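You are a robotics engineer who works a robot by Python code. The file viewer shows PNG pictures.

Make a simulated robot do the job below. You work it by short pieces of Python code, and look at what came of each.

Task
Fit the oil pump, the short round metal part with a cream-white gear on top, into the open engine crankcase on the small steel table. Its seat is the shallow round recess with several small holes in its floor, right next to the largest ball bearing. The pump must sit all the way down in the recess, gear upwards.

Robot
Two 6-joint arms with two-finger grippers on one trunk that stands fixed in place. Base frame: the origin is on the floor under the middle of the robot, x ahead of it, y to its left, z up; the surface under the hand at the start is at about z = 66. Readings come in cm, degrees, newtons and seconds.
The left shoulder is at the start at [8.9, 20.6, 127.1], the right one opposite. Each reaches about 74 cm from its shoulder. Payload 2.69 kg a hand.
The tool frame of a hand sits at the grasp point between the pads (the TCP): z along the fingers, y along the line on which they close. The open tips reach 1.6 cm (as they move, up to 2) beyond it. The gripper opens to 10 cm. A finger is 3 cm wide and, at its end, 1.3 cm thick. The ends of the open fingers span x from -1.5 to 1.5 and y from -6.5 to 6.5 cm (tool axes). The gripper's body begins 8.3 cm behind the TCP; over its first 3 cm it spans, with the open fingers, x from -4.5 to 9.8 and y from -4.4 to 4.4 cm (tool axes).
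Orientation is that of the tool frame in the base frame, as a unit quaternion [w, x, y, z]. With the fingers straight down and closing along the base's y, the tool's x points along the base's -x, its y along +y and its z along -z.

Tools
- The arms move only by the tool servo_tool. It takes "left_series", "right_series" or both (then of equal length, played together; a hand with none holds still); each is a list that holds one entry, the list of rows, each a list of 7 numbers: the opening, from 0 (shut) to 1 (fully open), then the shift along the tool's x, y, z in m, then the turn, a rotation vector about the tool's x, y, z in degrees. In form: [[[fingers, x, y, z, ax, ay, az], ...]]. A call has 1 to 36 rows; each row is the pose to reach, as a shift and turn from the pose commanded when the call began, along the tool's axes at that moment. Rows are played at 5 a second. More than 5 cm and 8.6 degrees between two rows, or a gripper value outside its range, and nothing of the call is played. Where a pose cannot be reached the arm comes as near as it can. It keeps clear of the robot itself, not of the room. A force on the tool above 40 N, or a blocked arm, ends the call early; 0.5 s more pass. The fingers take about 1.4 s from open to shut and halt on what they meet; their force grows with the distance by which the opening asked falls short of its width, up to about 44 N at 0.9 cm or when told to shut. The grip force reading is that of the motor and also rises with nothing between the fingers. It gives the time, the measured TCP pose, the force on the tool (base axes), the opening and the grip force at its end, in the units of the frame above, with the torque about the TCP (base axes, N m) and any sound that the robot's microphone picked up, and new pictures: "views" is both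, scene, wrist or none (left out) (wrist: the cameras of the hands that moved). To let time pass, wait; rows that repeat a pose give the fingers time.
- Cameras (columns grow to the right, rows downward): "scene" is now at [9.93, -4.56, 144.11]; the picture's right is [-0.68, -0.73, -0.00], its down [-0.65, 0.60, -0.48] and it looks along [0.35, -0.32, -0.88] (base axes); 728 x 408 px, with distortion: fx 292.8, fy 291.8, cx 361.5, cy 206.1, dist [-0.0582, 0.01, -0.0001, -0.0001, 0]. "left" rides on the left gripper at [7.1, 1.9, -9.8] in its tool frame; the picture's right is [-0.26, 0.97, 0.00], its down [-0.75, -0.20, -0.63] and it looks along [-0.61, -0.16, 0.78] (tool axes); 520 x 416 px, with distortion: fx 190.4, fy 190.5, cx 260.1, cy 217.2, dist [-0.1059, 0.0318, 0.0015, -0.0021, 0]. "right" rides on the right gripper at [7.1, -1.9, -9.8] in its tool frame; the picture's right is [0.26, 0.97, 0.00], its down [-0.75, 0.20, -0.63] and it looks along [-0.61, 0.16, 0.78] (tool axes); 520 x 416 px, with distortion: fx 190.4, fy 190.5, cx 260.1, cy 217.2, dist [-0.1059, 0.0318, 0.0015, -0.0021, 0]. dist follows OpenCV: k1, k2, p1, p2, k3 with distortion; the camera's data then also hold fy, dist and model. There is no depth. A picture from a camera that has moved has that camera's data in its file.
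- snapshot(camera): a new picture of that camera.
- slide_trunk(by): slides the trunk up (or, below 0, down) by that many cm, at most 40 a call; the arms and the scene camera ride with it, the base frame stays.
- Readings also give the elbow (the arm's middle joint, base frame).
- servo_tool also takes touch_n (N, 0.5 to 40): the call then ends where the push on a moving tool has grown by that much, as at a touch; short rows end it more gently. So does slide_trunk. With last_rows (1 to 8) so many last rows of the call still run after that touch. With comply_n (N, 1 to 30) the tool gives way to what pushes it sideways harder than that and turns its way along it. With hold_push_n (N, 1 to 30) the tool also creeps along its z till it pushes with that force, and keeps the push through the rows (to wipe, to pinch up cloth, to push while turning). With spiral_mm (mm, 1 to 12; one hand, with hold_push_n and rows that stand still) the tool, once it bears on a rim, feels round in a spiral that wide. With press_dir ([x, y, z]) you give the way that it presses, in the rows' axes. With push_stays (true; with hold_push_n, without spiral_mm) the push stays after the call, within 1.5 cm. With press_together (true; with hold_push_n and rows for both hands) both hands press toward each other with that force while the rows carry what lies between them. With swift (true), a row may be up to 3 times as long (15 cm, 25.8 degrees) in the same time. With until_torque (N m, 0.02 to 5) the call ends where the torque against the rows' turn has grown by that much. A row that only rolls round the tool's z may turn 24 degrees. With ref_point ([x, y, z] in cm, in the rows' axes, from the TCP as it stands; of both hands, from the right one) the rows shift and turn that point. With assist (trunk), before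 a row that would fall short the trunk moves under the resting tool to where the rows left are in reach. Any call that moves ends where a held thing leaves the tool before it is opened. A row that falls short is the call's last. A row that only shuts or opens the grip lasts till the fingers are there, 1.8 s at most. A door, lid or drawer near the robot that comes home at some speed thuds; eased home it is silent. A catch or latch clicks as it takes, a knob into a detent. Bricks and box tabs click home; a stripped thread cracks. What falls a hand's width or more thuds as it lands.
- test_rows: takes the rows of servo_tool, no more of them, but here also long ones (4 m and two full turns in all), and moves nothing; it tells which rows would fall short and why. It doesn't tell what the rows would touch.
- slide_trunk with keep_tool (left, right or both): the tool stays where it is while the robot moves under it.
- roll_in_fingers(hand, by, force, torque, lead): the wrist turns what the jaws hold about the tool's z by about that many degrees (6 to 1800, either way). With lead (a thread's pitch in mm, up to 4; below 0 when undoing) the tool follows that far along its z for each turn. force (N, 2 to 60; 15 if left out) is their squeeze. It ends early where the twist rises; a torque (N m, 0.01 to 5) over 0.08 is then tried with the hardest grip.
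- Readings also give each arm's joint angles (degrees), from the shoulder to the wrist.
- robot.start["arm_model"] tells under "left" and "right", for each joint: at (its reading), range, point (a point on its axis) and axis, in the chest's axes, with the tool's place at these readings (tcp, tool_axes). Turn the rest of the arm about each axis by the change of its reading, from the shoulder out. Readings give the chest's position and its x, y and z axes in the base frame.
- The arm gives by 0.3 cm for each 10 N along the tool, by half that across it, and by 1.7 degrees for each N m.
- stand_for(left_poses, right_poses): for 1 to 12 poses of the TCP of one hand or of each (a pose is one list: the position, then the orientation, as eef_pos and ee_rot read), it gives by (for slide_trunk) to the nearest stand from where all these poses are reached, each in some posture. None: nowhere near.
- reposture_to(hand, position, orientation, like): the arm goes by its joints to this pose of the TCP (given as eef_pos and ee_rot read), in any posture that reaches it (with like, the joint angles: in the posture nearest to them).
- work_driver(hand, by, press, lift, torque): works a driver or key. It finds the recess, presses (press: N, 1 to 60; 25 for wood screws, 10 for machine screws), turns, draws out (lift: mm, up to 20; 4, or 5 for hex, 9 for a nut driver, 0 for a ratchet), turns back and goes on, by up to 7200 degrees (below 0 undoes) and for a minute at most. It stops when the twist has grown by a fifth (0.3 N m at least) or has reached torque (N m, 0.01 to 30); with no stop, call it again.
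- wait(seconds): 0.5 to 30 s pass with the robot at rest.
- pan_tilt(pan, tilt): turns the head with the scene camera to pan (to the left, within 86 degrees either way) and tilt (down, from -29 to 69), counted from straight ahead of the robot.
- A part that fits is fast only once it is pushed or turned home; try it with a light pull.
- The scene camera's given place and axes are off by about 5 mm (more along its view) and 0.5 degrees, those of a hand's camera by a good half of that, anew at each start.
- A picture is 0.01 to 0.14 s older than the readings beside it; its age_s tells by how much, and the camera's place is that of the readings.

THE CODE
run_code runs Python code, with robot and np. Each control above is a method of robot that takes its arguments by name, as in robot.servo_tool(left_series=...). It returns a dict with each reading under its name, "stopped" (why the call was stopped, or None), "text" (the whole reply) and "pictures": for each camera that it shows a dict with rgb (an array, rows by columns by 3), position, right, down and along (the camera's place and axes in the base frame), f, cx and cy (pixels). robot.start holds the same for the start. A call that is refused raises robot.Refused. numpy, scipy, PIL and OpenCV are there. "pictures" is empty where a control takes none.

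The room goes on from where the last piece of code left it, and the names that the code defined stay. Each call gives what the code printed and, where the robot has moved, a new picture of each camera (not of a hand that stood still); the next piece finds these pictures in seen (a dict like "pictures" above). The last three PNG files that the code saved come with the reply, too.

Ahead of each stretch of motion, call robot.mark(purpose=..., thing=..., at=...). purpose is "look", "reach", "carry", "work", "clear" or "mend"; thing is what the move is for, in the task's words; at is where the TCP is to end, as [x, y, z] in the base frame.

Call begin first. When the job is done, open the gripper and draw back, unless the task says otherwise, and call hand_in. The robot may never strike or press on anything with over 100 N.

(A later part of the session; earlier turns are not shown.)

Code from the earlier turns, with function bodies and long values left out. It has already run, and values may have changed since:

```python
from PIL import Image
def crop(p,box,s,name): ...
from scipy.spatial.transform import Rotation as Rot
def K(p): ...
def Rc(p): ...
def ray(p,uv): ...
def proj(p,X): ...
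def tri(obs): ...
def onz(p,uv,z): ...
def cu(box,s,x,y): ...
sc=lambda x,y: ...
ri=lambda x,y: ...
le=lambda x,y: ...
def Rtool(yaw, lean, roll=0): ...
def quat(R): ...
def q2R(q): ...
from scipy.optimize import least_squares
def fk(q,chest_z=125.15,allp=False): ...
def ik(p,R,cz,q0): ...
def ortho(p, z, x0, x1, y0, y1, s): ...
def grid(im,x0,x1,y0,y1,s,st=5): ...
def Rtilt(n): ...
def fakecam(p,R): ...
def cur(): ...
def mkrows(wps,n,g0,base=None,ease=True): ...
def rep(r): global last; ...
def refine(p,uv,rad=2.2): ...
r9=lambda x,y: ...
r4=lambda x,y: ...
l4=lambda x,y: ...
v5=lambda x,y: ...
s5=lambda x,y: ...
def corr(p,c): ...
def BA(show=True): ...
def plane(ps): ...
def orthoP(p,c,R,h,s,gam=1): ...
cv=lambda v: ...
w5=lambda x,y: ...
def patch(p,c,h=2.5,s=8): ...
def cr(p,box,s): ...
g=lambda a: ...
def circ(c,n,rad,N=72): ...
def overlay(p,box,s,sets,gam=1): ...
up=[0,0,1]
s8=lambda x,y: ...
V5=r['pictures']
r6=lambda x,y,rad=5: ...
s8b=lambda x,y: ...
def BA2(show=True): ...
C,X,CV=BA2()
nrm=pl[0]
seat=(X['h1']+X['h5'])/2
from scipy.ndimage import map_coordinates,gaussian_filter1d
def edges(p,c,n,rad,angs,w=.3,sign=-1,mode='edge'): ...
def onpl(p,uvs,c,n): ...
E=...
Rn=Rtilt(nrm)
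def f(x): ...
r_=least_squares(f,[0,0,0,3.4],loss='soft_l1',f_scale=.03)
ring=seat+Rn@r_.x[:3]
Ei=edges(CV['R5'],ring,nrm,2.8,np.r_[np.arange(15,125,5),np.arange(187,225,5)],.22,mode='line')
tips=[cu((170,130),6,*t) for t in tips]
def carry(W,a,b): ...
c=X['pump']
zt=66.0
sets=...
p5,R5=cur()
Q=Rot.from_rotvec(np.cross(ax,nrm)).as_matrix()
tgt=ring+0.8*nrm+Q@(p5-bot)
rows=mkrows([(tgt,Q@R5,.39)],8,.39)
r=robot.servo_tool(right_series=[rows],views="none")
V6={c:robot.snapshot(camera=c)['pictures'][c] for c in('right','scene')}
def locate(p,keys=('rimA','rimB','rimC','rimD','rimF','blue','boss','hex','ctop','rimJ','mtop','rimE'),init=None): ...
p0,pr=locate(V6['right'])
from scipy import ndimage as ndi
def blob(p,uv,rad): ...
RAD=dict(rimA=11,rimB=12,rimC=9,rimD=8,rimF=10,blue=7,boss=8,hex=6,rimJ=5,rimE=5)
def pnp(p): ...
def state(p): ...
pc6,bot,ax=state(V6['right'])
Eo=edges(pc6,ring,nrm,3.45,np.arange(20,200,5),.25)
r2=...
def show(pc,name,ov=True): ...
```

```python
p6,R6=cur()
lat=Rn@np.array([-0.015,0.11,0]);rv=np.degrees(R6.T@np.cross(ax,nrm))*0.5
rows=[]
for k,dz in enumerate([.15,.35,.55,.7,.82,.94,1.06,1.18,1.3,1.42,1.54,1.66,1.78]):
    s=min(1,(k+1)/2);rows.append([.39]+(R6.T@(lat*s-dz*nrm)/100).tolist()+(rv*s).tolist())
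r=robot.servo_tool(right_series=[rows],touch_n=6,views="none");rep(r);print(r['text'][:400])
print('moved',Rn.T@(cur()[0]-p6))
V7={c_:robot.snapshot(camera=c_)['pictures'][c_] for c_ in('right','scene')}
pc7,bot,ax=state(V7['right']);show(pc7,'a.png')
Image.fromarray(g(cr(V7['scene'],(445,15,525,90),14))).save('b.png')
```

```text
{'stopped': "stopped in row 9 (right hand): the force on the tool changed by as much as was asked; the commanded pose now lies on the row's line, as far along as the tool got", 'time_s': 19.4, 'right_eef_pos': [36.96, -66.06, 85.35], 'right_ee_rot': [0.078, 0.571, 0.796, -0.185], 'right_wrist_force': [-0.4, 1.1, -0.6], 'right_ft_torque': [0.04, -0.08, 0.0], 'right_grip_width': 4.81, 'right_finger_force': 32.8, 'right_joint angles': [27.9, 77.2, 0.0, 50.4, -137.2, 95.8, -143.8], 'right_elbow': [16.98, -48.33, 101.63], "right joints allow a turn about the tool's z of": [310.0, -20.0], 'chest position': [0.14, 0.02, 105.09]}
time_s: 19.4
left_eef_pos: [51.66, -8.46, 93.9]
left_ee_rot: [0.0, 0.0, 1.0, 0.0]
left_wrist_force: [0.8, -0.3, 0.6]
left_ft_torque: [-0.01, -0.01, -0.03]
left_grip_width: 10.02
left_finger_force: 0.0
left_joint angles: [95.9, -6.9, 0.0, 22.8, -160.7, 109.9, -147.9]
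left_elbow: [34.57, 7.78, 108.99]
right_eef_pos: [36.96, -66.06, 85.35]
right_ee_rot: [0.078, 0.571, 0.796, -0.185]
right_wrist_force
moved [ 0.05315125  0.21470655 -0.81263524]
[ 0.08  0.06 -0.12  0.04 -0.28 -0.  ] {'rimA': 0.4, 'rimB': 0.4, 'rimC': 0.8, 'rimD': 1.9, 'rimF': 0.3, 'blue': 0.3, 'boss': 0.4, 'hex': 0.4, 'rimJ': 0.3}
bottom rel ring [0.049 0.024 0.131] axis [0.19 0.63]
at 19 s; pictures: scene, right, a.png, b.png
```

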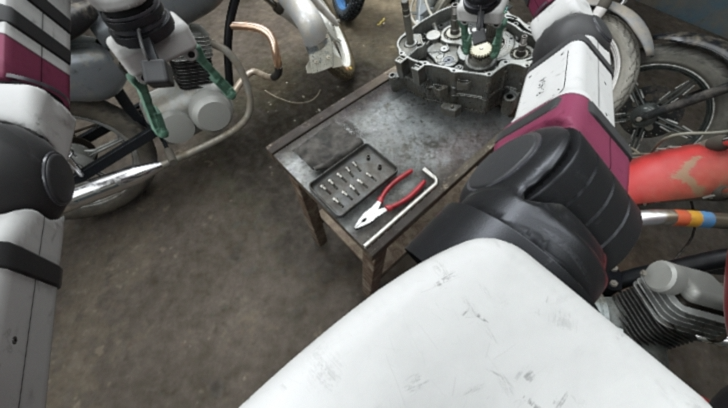

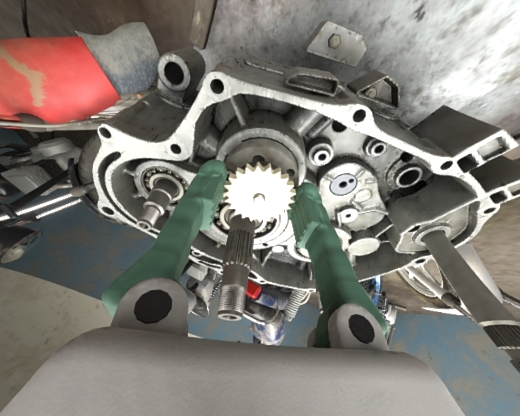

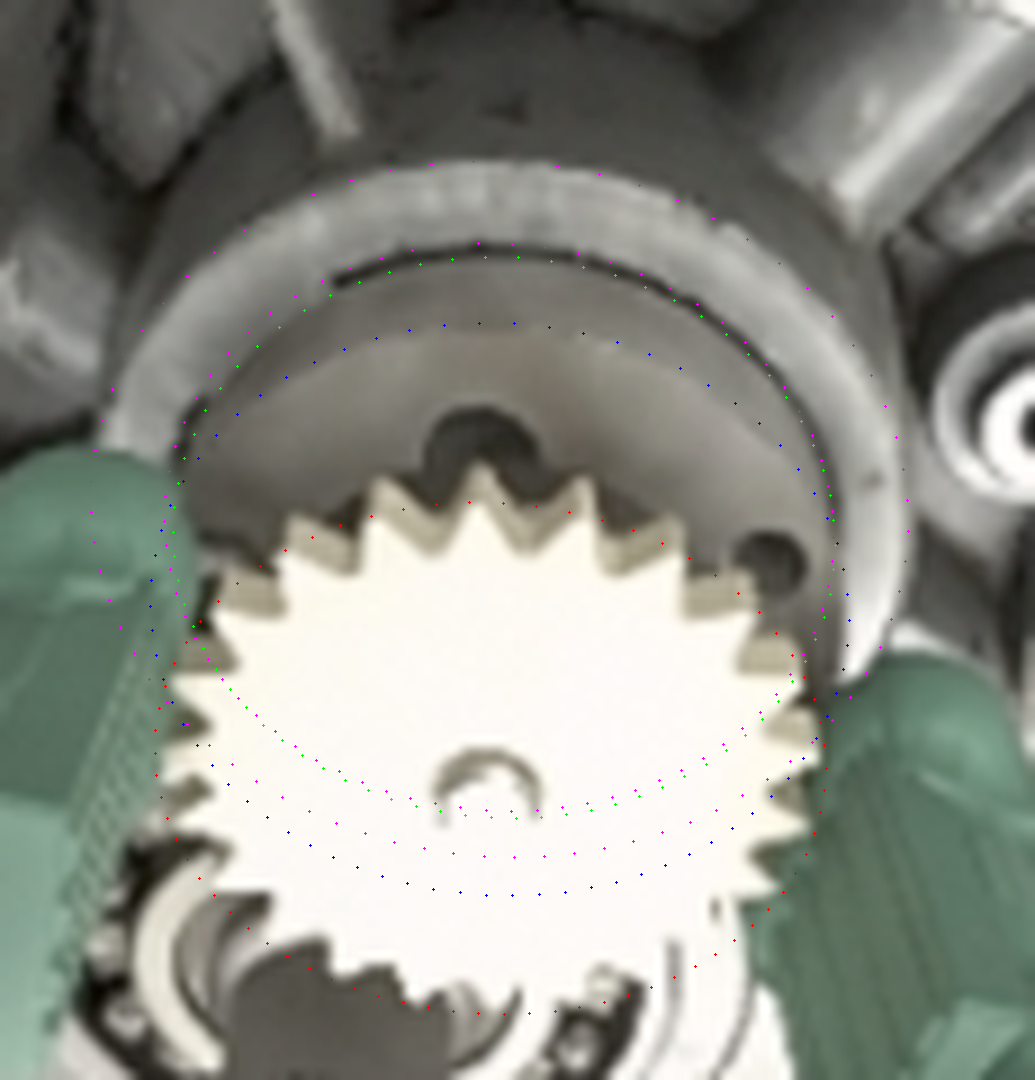

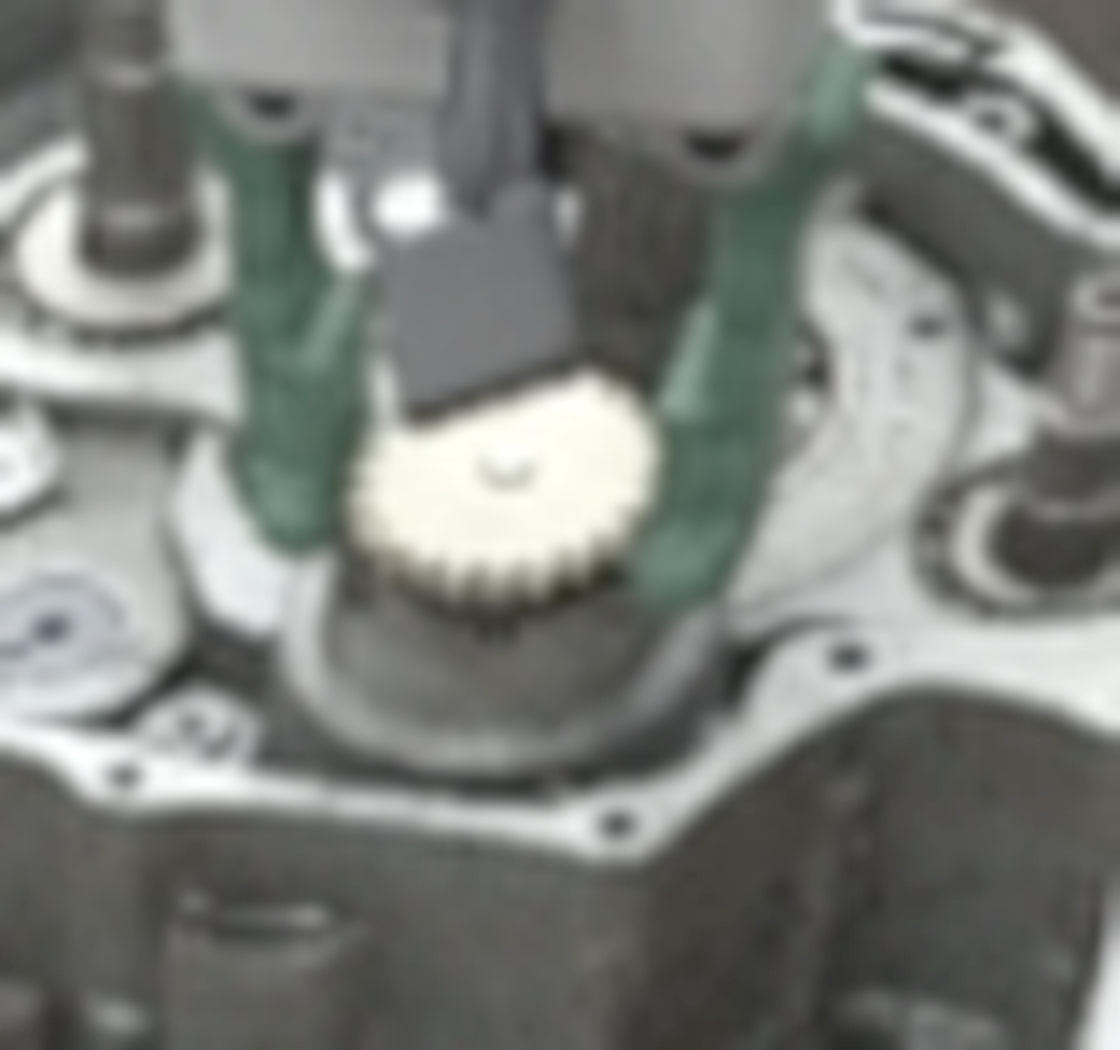

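```python
def ft(n=12):
    a=[]
    for i in range(n):
        s_=robot.snapshot(camera='right')
        if 'right_wrist_force' not in s_: print(list(s_));return
        a.append(s_['right_wrist_force']+s_['right_ft_torque'])
    a=np.array(a);print(a.mean(0).round(3),a.std(0).round(3),s_['time_s']);return a.mean(0)
print(r['text'][400:]);ft()
```

```text
: [-0.4, 1.1, -0.6]
right_ft_torque: [0.04, -0.08, 0.0]
right_grip_width: 4.81
right_finger_force: 32.8
right_joint angles: [27.9, 77.2, 0.0, 50.4, -137.2, 95.8, -143.8]
right_elbow: [16.98, -48.33, 101.63]
right joints allow a turn about the tool's z of: [310.0, -20.0]
trunk travel left (down, up): [-60.9, 33.1]
chest position: [0.14, 0.02, 105.09]
chest axes: [[1.0, 0.0, -0.0001], [0.0, 1.0, -0.0001], [0.0001, 0.0001, 1.0]]
head pan, tilt: [-42.7, 61.4]
stopped in row 9 (right hand): the force on the tool changed by as much as was asked; the commanded pose now lies on the row's line, as far along as the tool got
['stopped', 'text', 'taken', 'pictures']
at 19 s; pictures: none, as the robot has not moved
```

```python
p7,R7=cur();pd=(R7.T@-nrm).tolist()
robot.mark(purpose="work",thing="oil pump",at=(p7-.4*nrm).round(2).tolist())
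r=robot.servo_tool(right_series=[[[.39,0,0,0,0,0,0]]*3],hold_push_n=12,spiral_mm=3,press_dir=pd,views="none");rep(r);print(r['text'][-500:])
print('moved',Rn.T@(cur()[0]-p7))
V8={c_:robot.snapshot(camera=c_)['pictures'][c_] for c_ in('right','scene')}
pc8,bot,ax=state(V8['right']);show(pc8,'a.png')
Image.fromarray(g(cr(V8['scene'],(445,15,525,90),14))).save('b.png')
```

```text
{'stopped': None, 'time_s': 27.6, 'right_eef_pos': [37.09, -65.86, 84.96], 'right_ee_rot': [0.074, 0.57, 0.798, -0.18], 'right_wrist_force': [0.8, 3.6, 5.3], 'right_mean force': [0.61, 1.45, 6.32], 'right_ft_torque': [0.04, 0.04, -0.04], 'right_grip_width': 4.59, 'right_finger_force': 25.8, 'right_joint angles': [28.5, 76.5, 0.0, 49.0, -137.5, 95.3, -144.6], 'right_elbow': [17.42, -48.31, 101.64], "right joints allow a turn about the tool's z of": [310.0, -20.0], 'chest position': [-0.03, 0.18, 105.13]}
ht_ft_torque: [0.04, 0.04, -0.04]
right_grip_width: 4.59
right_finger_force: 25.8
right_joint angles: [28.5, 76.5, 0.0, 49.0, -137.5, 95.3, -144.6]
right_elbow: [17.42, -48.31, 101.64]
right joints allow a turn about the tool's z of: [310.0, -20.0]
the right tool went since the first touch: [0.28, 0.21, -0.4]
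trunk travel left (down, up): [-60.9, 33.1]
chest position: [-0.03, 0.18, 105.13]
chest axes: [[1.0, 0.0018, 0.0], [-0.0018, 1.0, -0.0018], [0.0, 0.0018, 1.0]]
head pan, tilt: [-42.7, 61.4]
moved [ 0.17783508  0.2865404  -0.30865723]
[ 0.23  0.1  -0.13  0.22 -0.34 -0.2 ] {'rimA': 0.6, 'rimB': 0.5, 'rimD': 1.0, 'rimF': 0.4, 'blue': 0.7, 'boss': 0.4, 'hex': 0.8, 'rimJ': 0.3, 'rimE': 0.5}
bottom rel ring [ 0.39   0.31  -0.193] axis [ 0.28 -0.04]
at 28 s; pictures: scene, right, a.png, b.png
```

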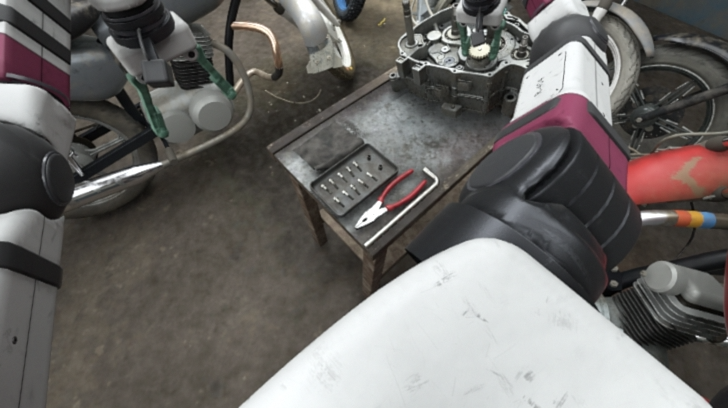

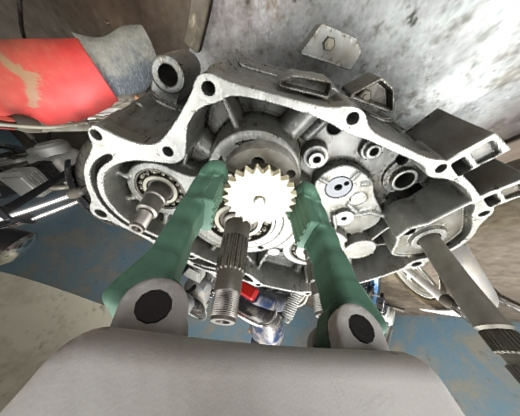

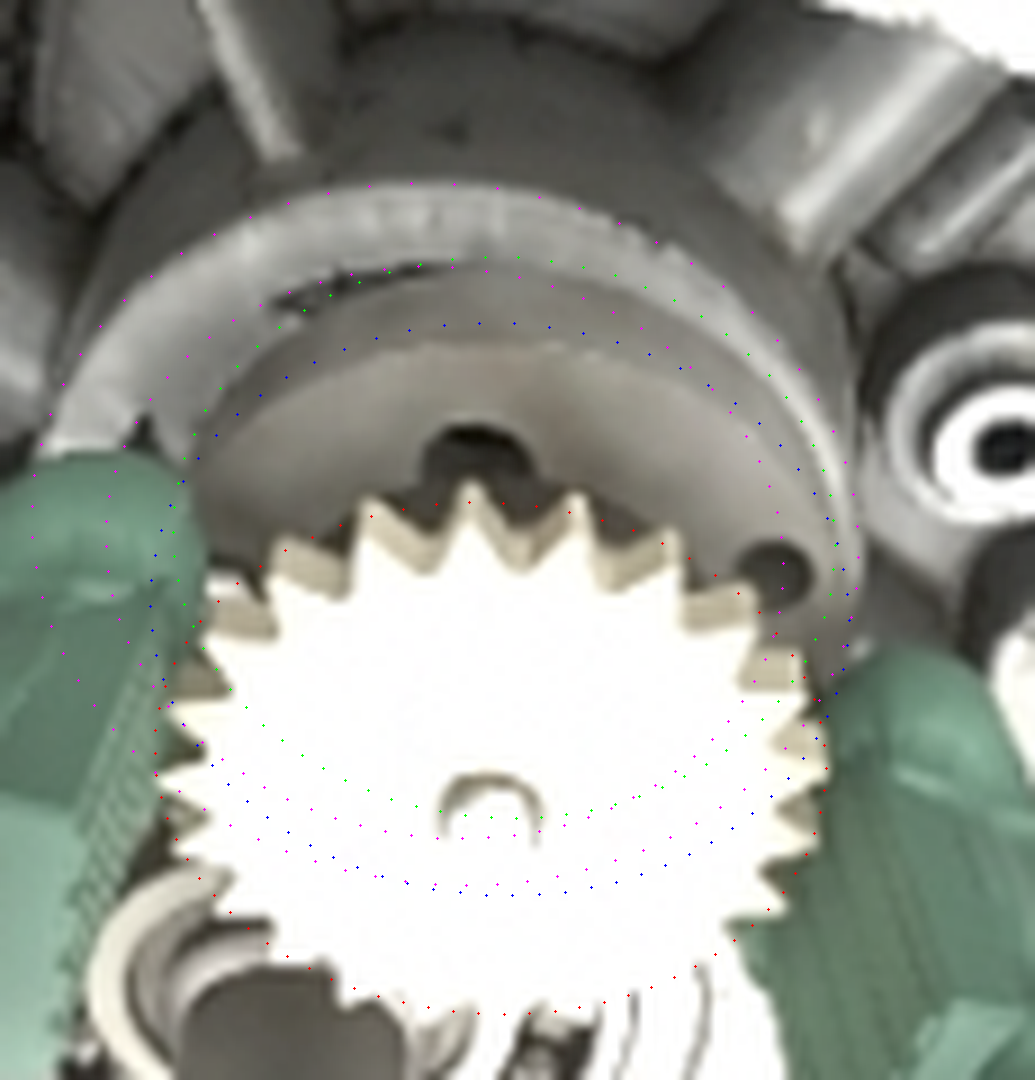

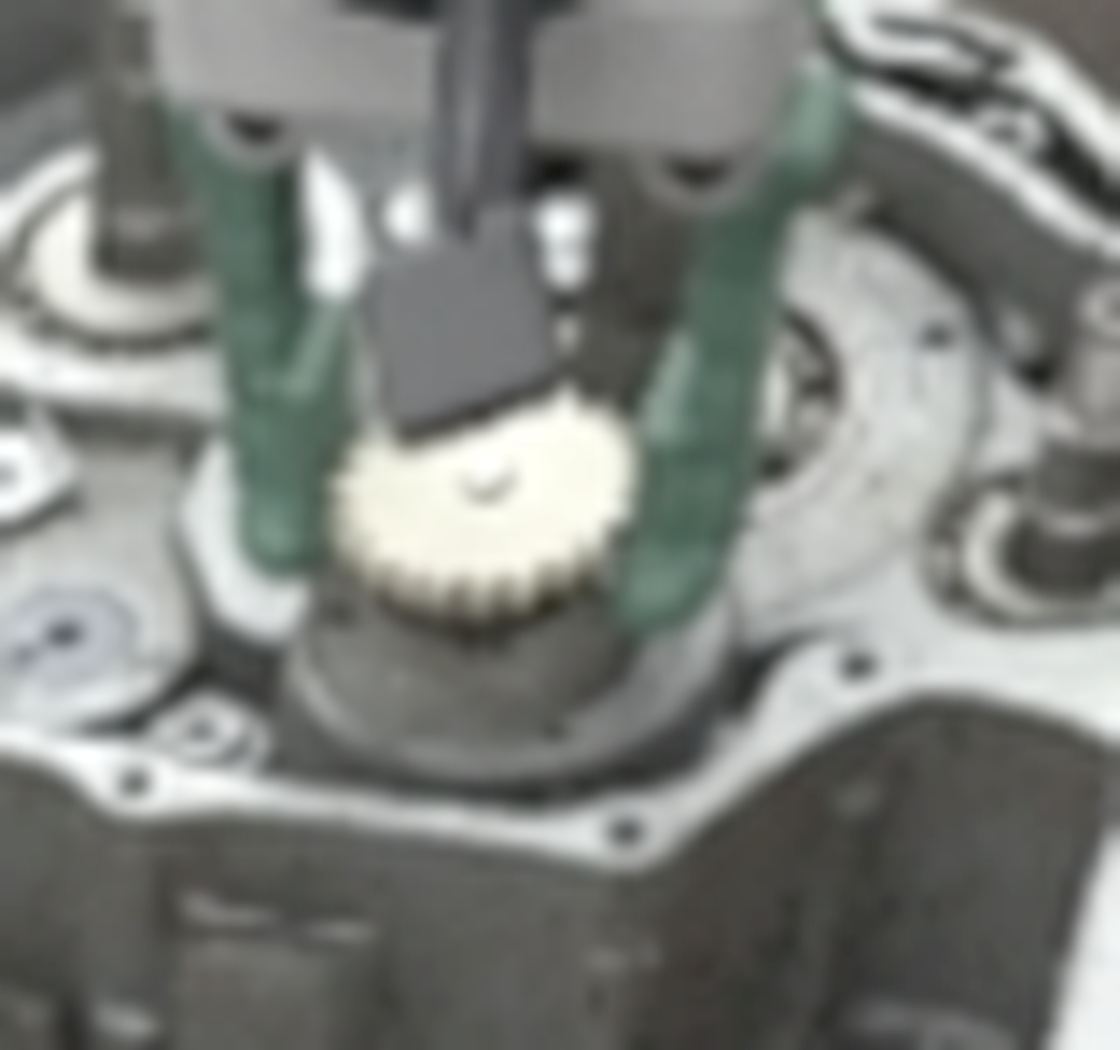

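```python
def tipsfind(p,approx):
    return [cu((205,110),9,*t) for t in approx]
T7=[(481,503),(590,520),(684,557),(757,611),(804,680),(819,754),(811,828),(778,892),None,None,None,None,None,(333,965),(266,937),(210,888),(173,828),(160,757),(172,683),(213,614),(284,560),(376,520)]
T8=[(470,524),(585,538),(683,571),(760,626),(811,696),(829,771),(822,846),(790,910),None,None,None,None,None,(343,1003),(272,966),(214,914),(173,857),(155,787),(163,713),(201,644),(270,586),(362,544)]
def model():
    a0=np.arctan2(*(onpl(CV['R4'],[tips[0]],np.array([0,0,68.85]),np.array([0,0,1.]))[0][:2]-c[:2])[::-1])
    a1=np.arctan2(*(onpl(CV['R4'],[tips[1]],np.array([0,0,68.85]),np.array([0,0,1.]))[0][:2]-c[:2])[::-1]);sg=np.sign(a1-a0)
    a=a0+sg*np.arange(22)*2*np.pi/22;return np.c_[2.41*np.cos(a),2.41*np.sin(a),np.full(22,2.85)]
MT=model();MH=X['phole']-[c[0],c[1],66.0]
def fitpump(pc,T,hole):
    ii=[i for i,t in enumerate(T) if t];uv=np.array([cu((205,110),9,*T[i]) for i in ii]+[cu((205,110),9,*hole)]*3);M=np.vstack([MT[ii]]+[MH]*3)
    Rb=Rc(pc)@Rc(CV['R4']).T;b0=carry([c[0],c[1],66.0],CV['R4'],pc)
    r=least_squares(lambda x:(proj(pc,b0+x[:3]+M@(Rot.from_rotvec(x[3:]).as_matrix()@Rb).T)-uv).ravel(),np.zeros(6),loss='soft_l1',f_scale=.4)
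    R=Rot.from_rotvec(r.x[3:]).as_matrix()@Rb;b_=b0+r.x[:3]
    print('bottom',(Rn.T@(b_-ring)).round(3),'axis',np.degrees(Rn.T@R[:,2])[:2].round(2),r.fun.std().round(2));return b_,R
b7,Rp7=fitpump(pc7,T7,(768,566));b8,Rp8=fitpump(pc8,T8,(774,577))
Image.fromarray(overlay(pc8,(205,110,320,230),9,[(circ(b8,Rp8[:,2],2.78),(0,255,0)),(circ(b8+1.06*Rp8[:,2],Rp8[:,2],2.78),(0,0,255)),(b8+MT@Rp8.T,(255,0,0))],.8)).save('a.png')
def st(a,lo,hi): return (np.clip((a.astype(float)-lo)/(hi-lo),0,1)*255).astype(np.uint8)
Image.fromarray(np.vstack([st(cr(V['right'],(205,120,315,180),11),30,190) for V in(V7,V8)])).save('b.png')
Image.fromarray(st(cr(V5['right'],(222,94,302,160),14),120,255)).save('c.png')
```

```text
bottom [0.023 0.029 0.122] axis [0.49 1.05] 0.35
bottom [0.36  0.407 0.13 ] axis [0.45 0.  ] 0.27
at 28 s; pictures: a.png, b.png, c.png
```

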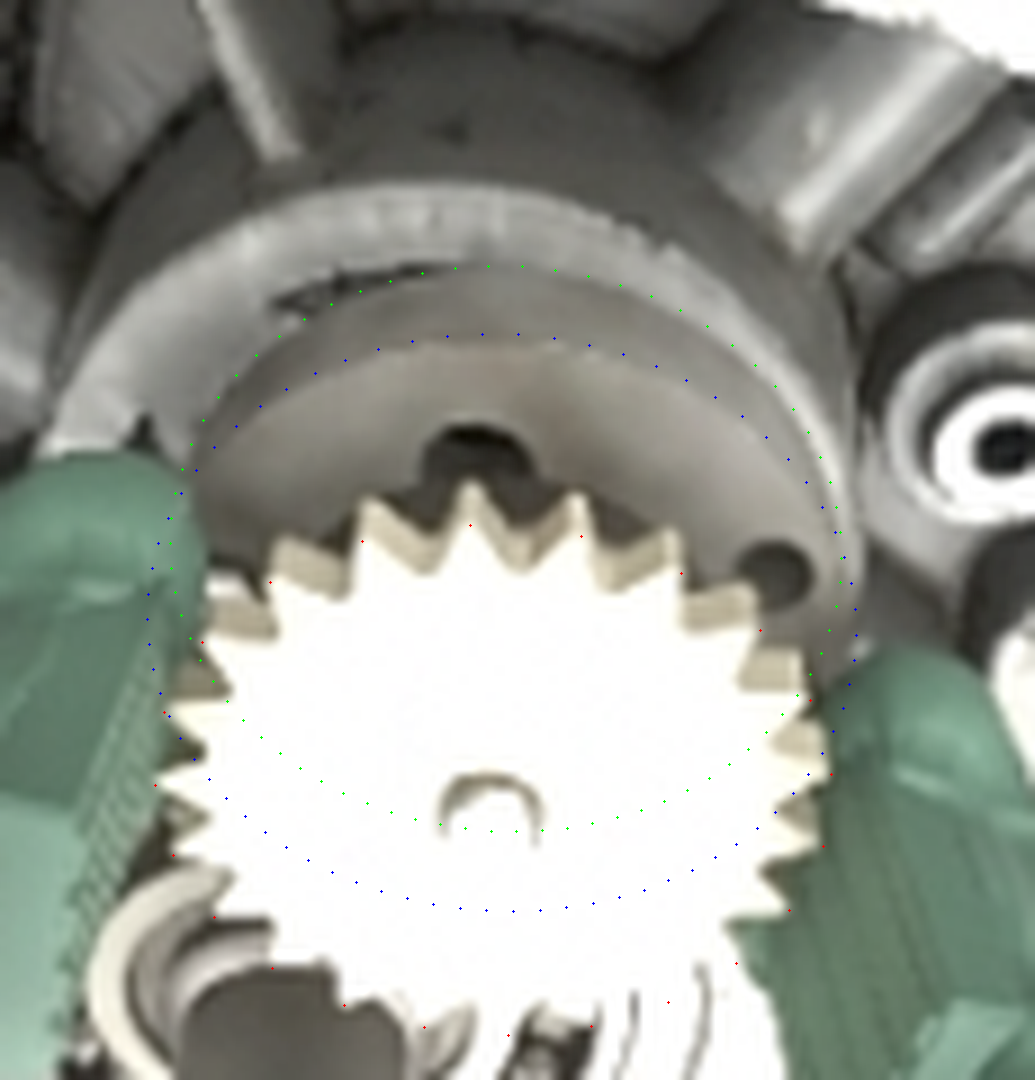

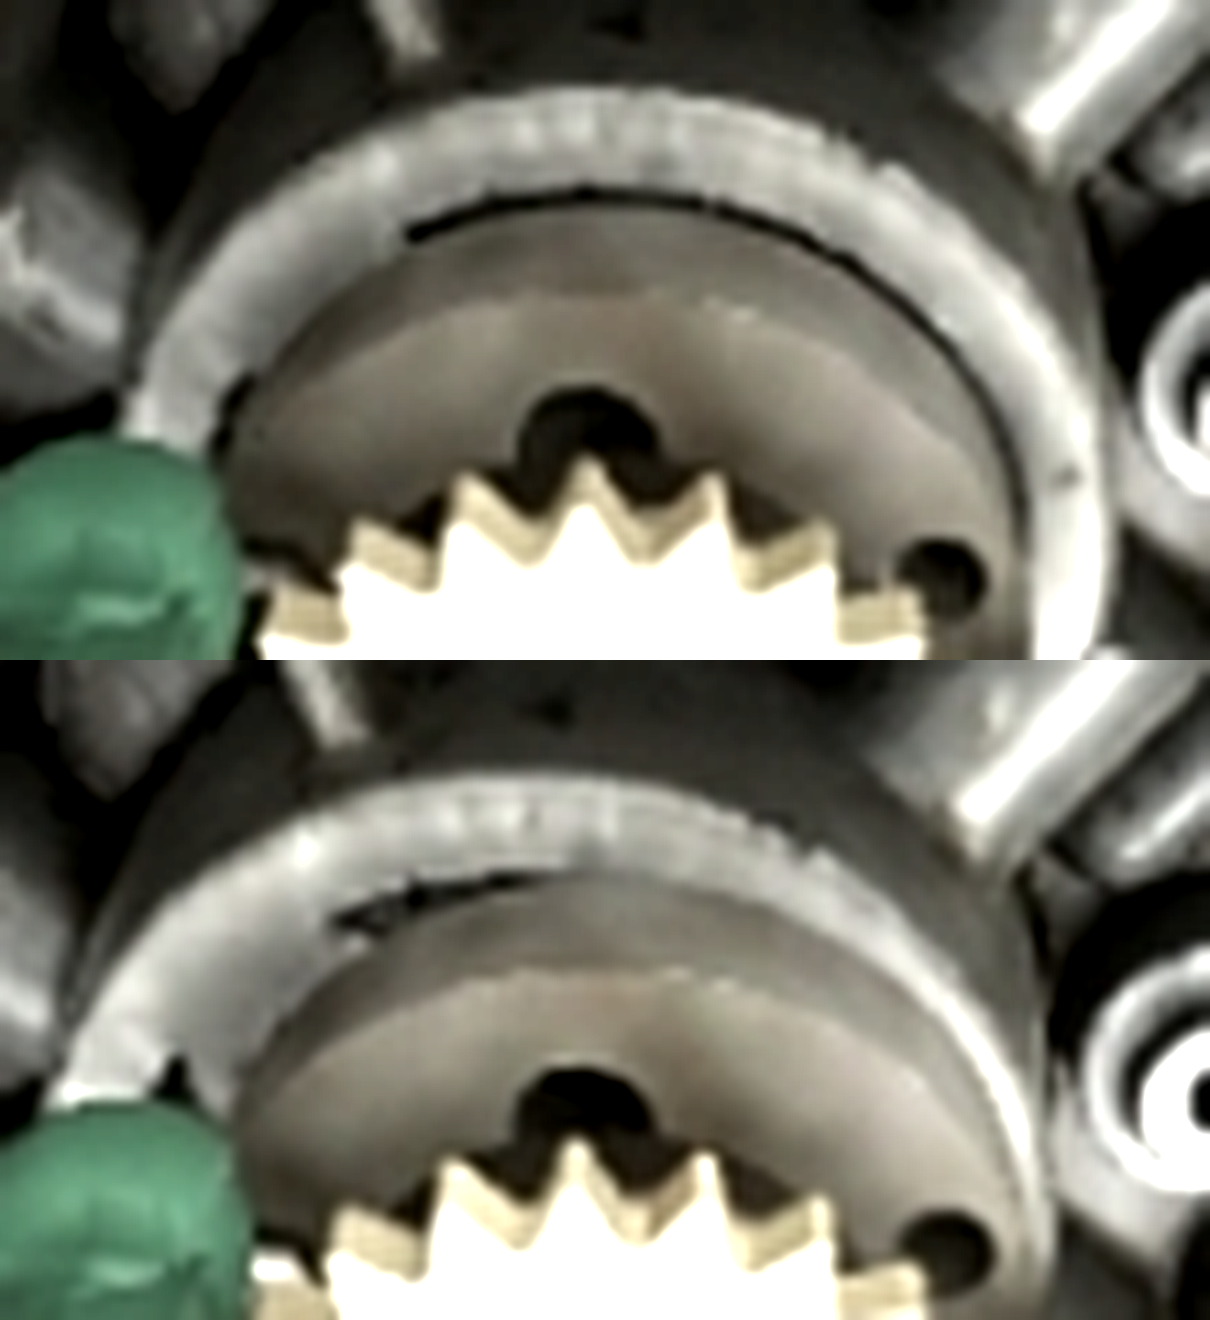

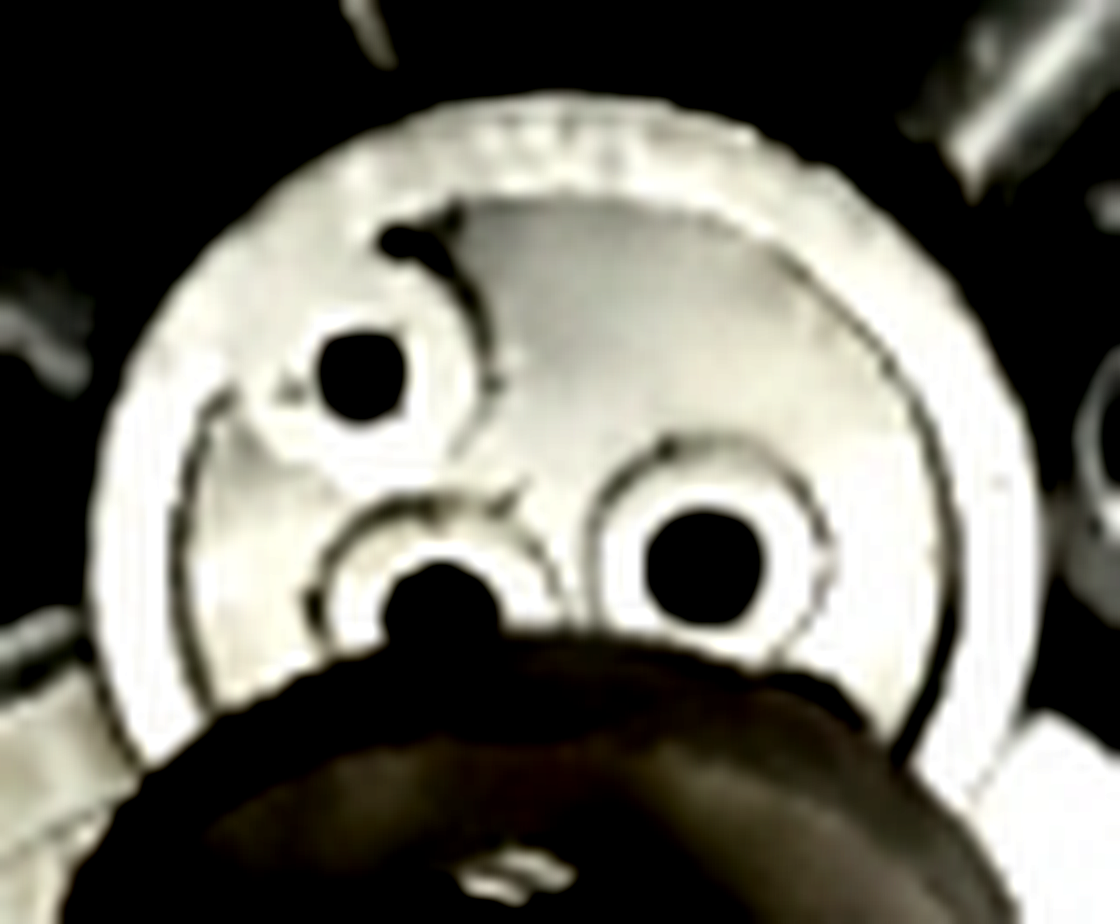

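```python
p8,R8=cur();uL=np.array([.25,.968,0]);uW=Rn@uL
def aim(b_,Rp,tb,tilt):
    p,R=cur();a=nrm*np.cos(np.radians(tilt))+uW*np.sin(np.radians(tilt));Q=Rot.from_rotvec(np.cross(Rp[:,2],a)).as_matrix()
    return ring+Rn@np.array(tb)+Q@(p-b_),Q@R
pt,Rt_=aim(b8,Rp8,-.22*uL+[0,0,.13+.6],4.5)
robot.mark(purpose="mend",thing="oil pump",at=aim(b8,Rp8,[0,0,-.25],0)[0].round(2).tolist())
rows=mkrows([(p8+.45*nrm,R8,.33),(pt,Rt_,.33)],5,.33,ease=False)
r=robot.servo_tool(right_series=[rows+[rows[-1]]],views="none");rep(r)
Rpt=Rc(pc8).T@Rp8;bpt=Rc(pc8).T@(b8-pc8['position'])
def look(name='a.png'):
    V={c_:robot.snapshot(camera=c_)['pictures'][c_] for c_ in('right','scene')}
    pc=pnp(V['right']);b_=pc['position']+Rc(pc)@bpt;Rp=Rc(pc)@Rpt
    print('bottom',(Rn.T@(b_-ring)).round(3),'axis',np.degrees(Rn.T@Rp[:,2])[:2].round(2))
    Image.fromarray(overlay(pc,(205,110,320,230),9,[(circ(b_,Rp[:,2],2.78),(0,255,0)),(b_+np.vstack([MT,MH])@Rp.T,(255,0,0)),(circ(ring,nrm,3.47),(255,0,255)),(circ(ring,nrm,2.85),(255,0,255))],.8)).save(name)
    Image.fromarray(g(cr(V['scene'],(445,15,525,90),14))).save('b.png')
    return V,pc,b_,Rp
V9,pc9,b9,Rp9=look()
```

```text
{'stopped': None, 'time_s': 29.2, 'right_eef_pos': [36.65, -66.5, 85.41], 'right_ee_rot': [0.088, 0.564, 0.792, -0.216], 'right_wrist_force': [-0.4, 0.3, -1.4], 'right_ft_torque': [0.07, 0.0, -0.01], 'right_grip_width': 4.59, 'right_finger_force': 43.0, 'right_joint angles': [26.0, 77.3, 0.0, 54.2, -139.4, 95.7, -141.7], 'right_elbow': [16.47, -48.5, 101.61], "right joints allow a turn about the tool's z of": [310.0, -30.0], 'chest position': [0.04, -0.09, 105.18]}
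[-0.01  0.14 -0.12  0.07  0.02 -0.06] {'rimA': 0.3, 'rimB': 0.5, 'rimF': 0.4, 'blue': 0.2, 'boss': 0.3, 'hex': 0.4, 'rimJ': 0.3, 'rimE': 1.0}
bottom [-0.302 -0.459  0.296] axis [1.41 4.17]
at 29 s; pictures: scene, right, a.png, b.png
```

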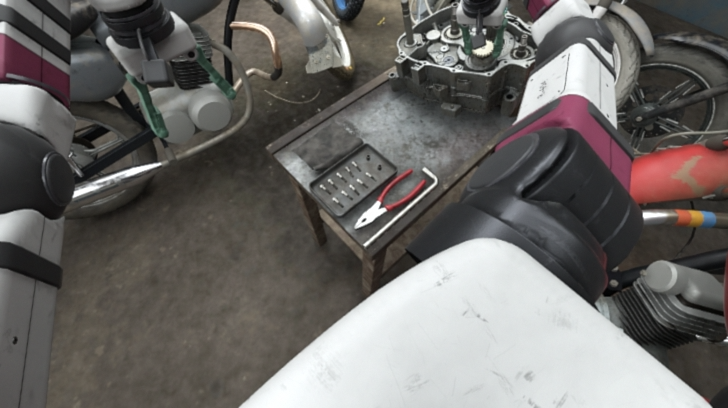

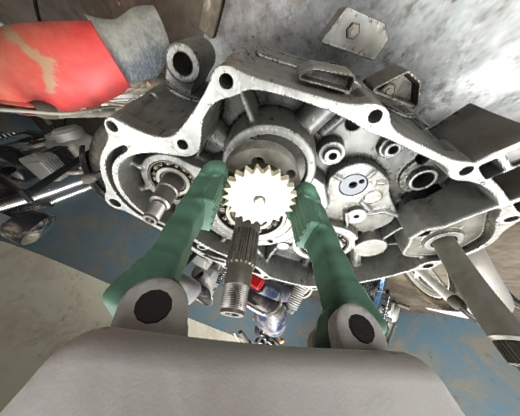

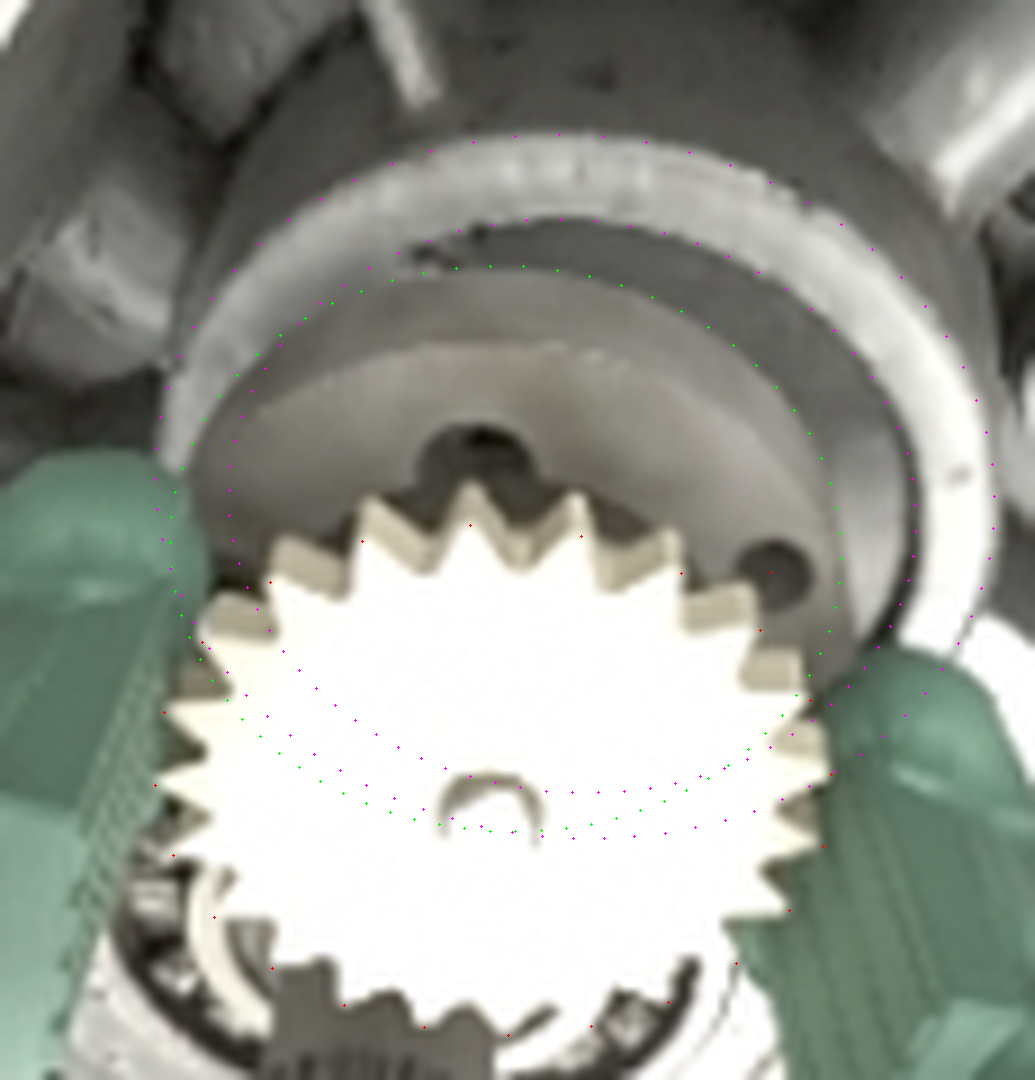

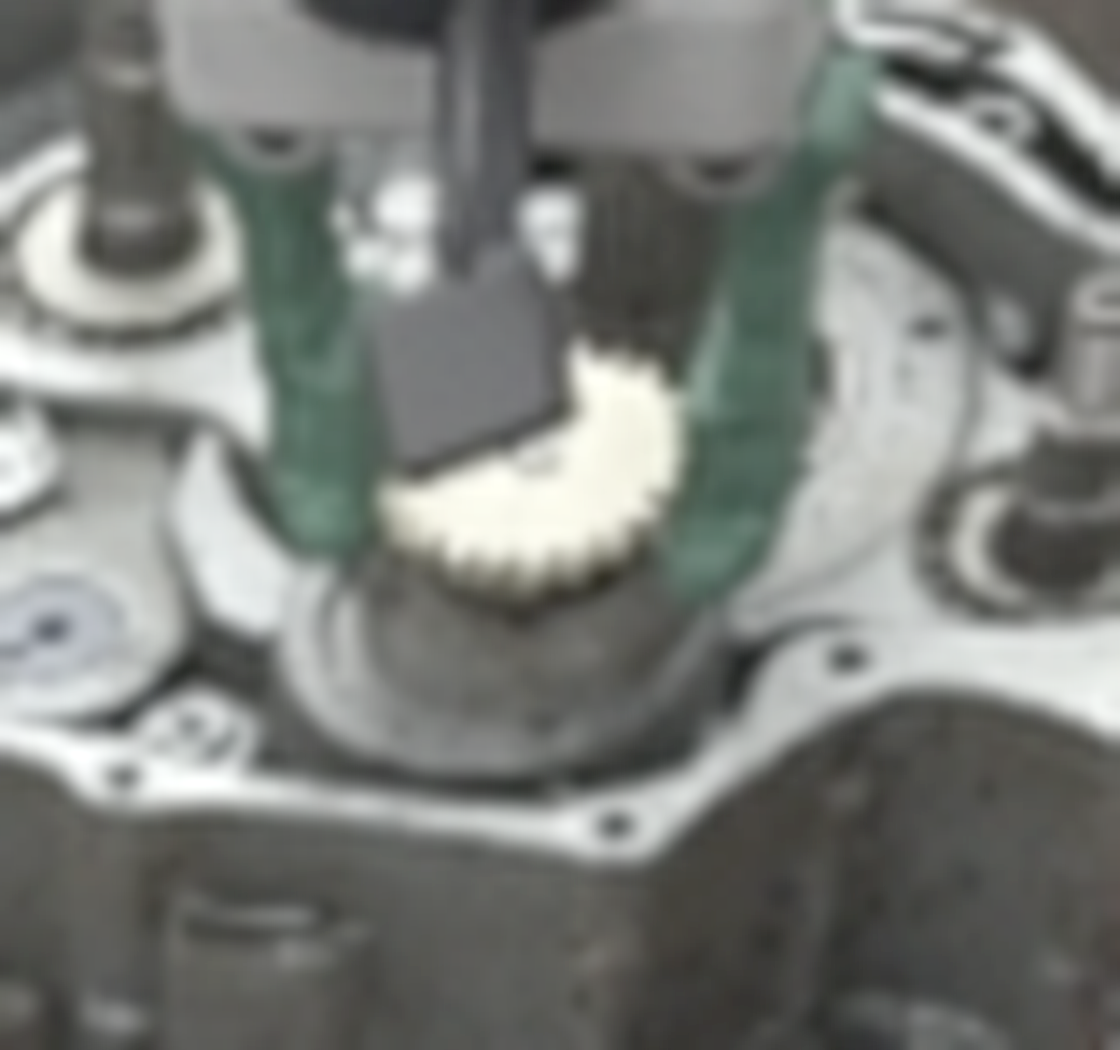

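```python
def loc_rows(L,gr=.33):
    p,R=cur();return [[gr]+(R.T@(Rn@np.array(l,float))/100).tolist()+[0,0,0] for l in L]
L=[[.13,.15,0],[.25,.29,0],[.25,.29,-.08]]+[[.25,.29,-.08*k] for k in range(2,11)]
r=robot.servo_tool(right_series=[loc_rows(L)],touch_n=4,views="none");rep(r)
V10,pc10,b10,Rp10=look()
```

```text
{'stopped': "stopped in row 7 (right hand): the force on the tool changed by as much as was asked; the commanded pose now lies on the row's line, as far along as the tool got", 'time_s': 31.0, 'right_eef_pos': [37.01, -66.14, 85.15], 'right_ee_rot': [0.088, 0.564, 0.792, -0.216], 'right_wrist_force': [0.3, 0.4, -0.5], 'right_ft_torque': [0.03, -0.04, 0.0], 'right_grip_width': 4.59, 'right_finger_force': 43.0, 'right_joint angles': [26.6, 76.6, 0.0, 54.3, -140.2, 96.0, -141.5], 'right_elbow': [16.99, -48.46, 101.21], "right joints allow a turn about the tool's z of": [310.0, -30.0], 'chest position': [0.04, -0.07, 105.18]}
[0.09 0.12 0.04 0.33 0.   0.05] {'rimA': 0.5, 'rimB': 0.5, 'rimC': 0.2, 'rimF': 0.3, 'blue': 0.1, 'boss': 0.2, 'hex': 0.4, 'rimE': 0.9}
bottom [ 0.052 -0.15   0.235] axis [1.37 3.93]
at 31 s; pictures: scene, right, a.png, b.png
```

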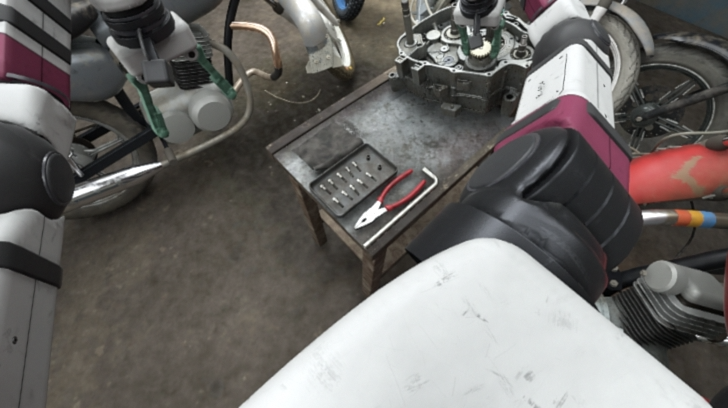

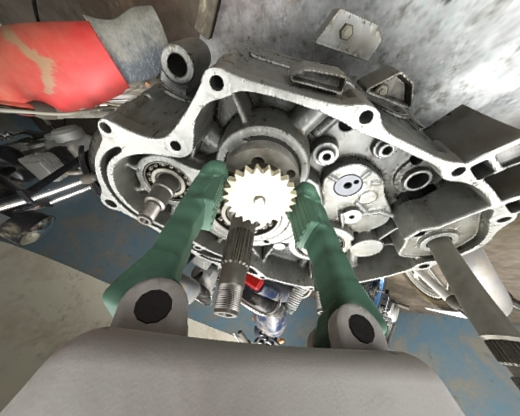

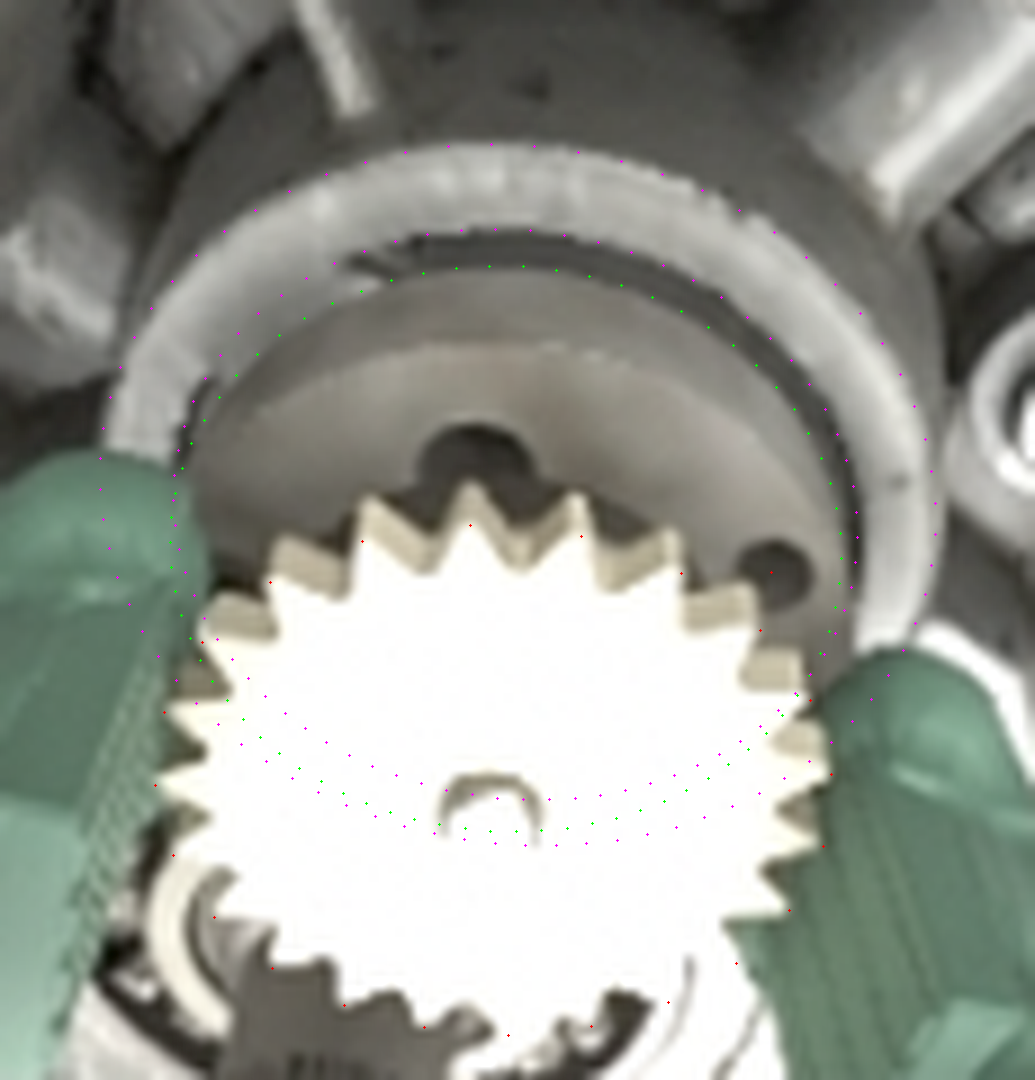

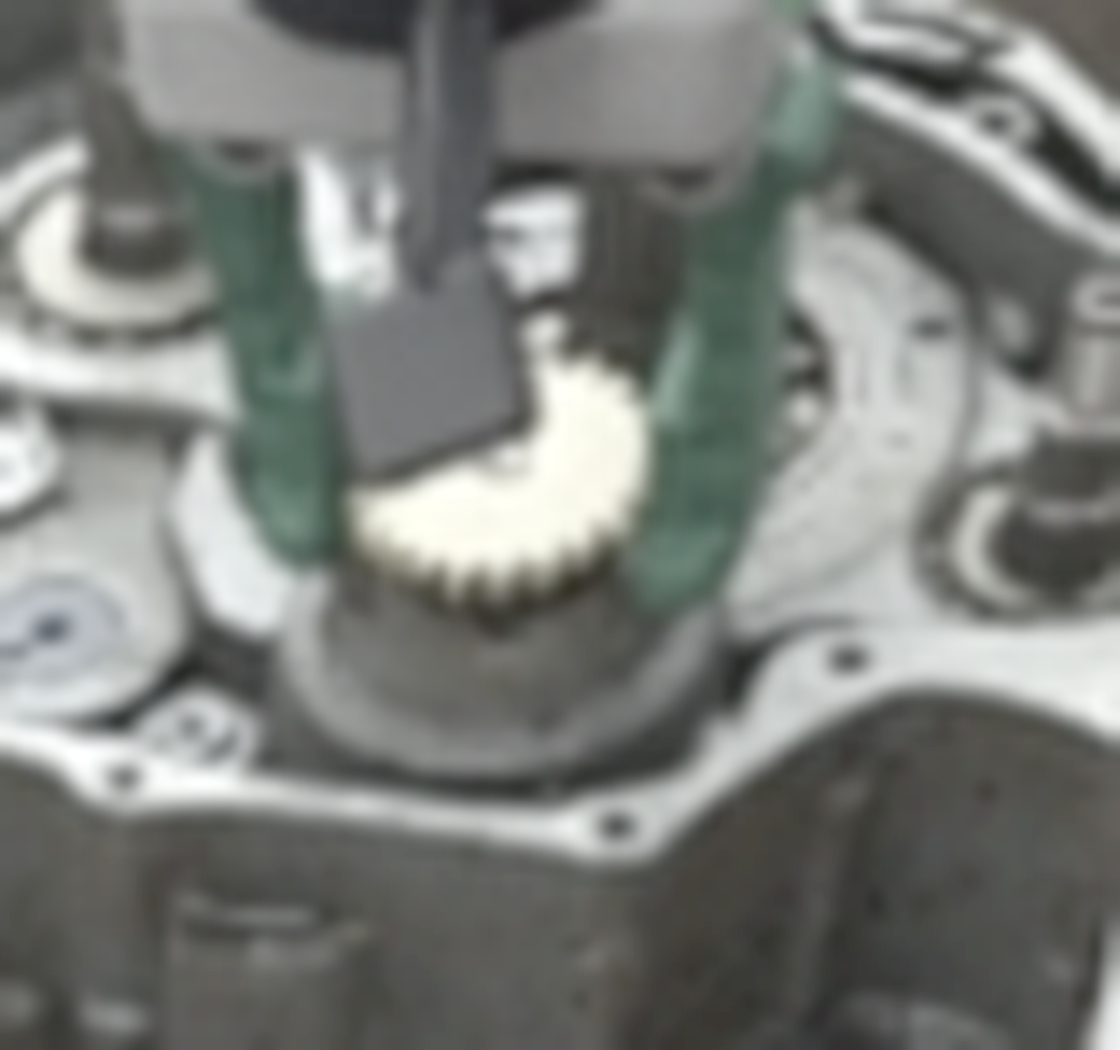

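```python
p10,R10=cur();dL=np.array([-.12,.45,0])
L=[dL*k/8 for k in range(1,9)]+[dL]*3
r=robot.servo_tool(right_series=[loc_rows(L)],hold_push_n=4,press_dir=(R10.T@-nrm).tolist(),views="none");rep(r)
print('moved',Rn.T@(cur()[0]-p10),'force',Rn.T@(np.array(r.get('right_mean force',r['right_wrist_force']))-[0,0,-1.8]))
V11,pc11,b11,Rp11=look()
```

```text
{'stopped': None, 'time_s': 33.3, 'right_eef_pos': [36.83, -65.91, 85.08], 'right_ee_rot': [0.091, 0.565, 0.791, -0.218], 'right_wrist_force': [2.3, -3.9, 3.3], 'right_mean force': [2.69, -4.5, 2.85], 'right_ft_torque': [-0.11, -0.07, -0.02], 'right_grip_width': 4.59, 'right_finger_force': 42.6, 'right_joint angles': [25.4, 76.9, 0.0, 56.1, -139.6, 96.2, -140.0], 'right_elbow': [16.43, -48.3, 101.18], "right joints allow a turn about the tool's z of": [310.0, -30.0], 'chest position': [0.04, -0.09, 105.18]}
moved [-0.17277294  0.24307477 -0.03555513] force [ 2.11586289 -5.53869494  3.7355833 ]
[ 0.08  0.09 -0.03  0.19 -0.01  0.01] {'rimA': 0.4, 'rimB': 0.5, 'rimC': 0.2, 'rimF': 0.3, 'blue': 0.1, 'boss': 0.3, 'hex': 0.3, 'rimJ': 0.2, 'rimE': 0.9}
bottom [-0.044  0.071  0.231] axis [1.25 4.36]
at 33 s; pictures: scene, a.png, b.png
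```

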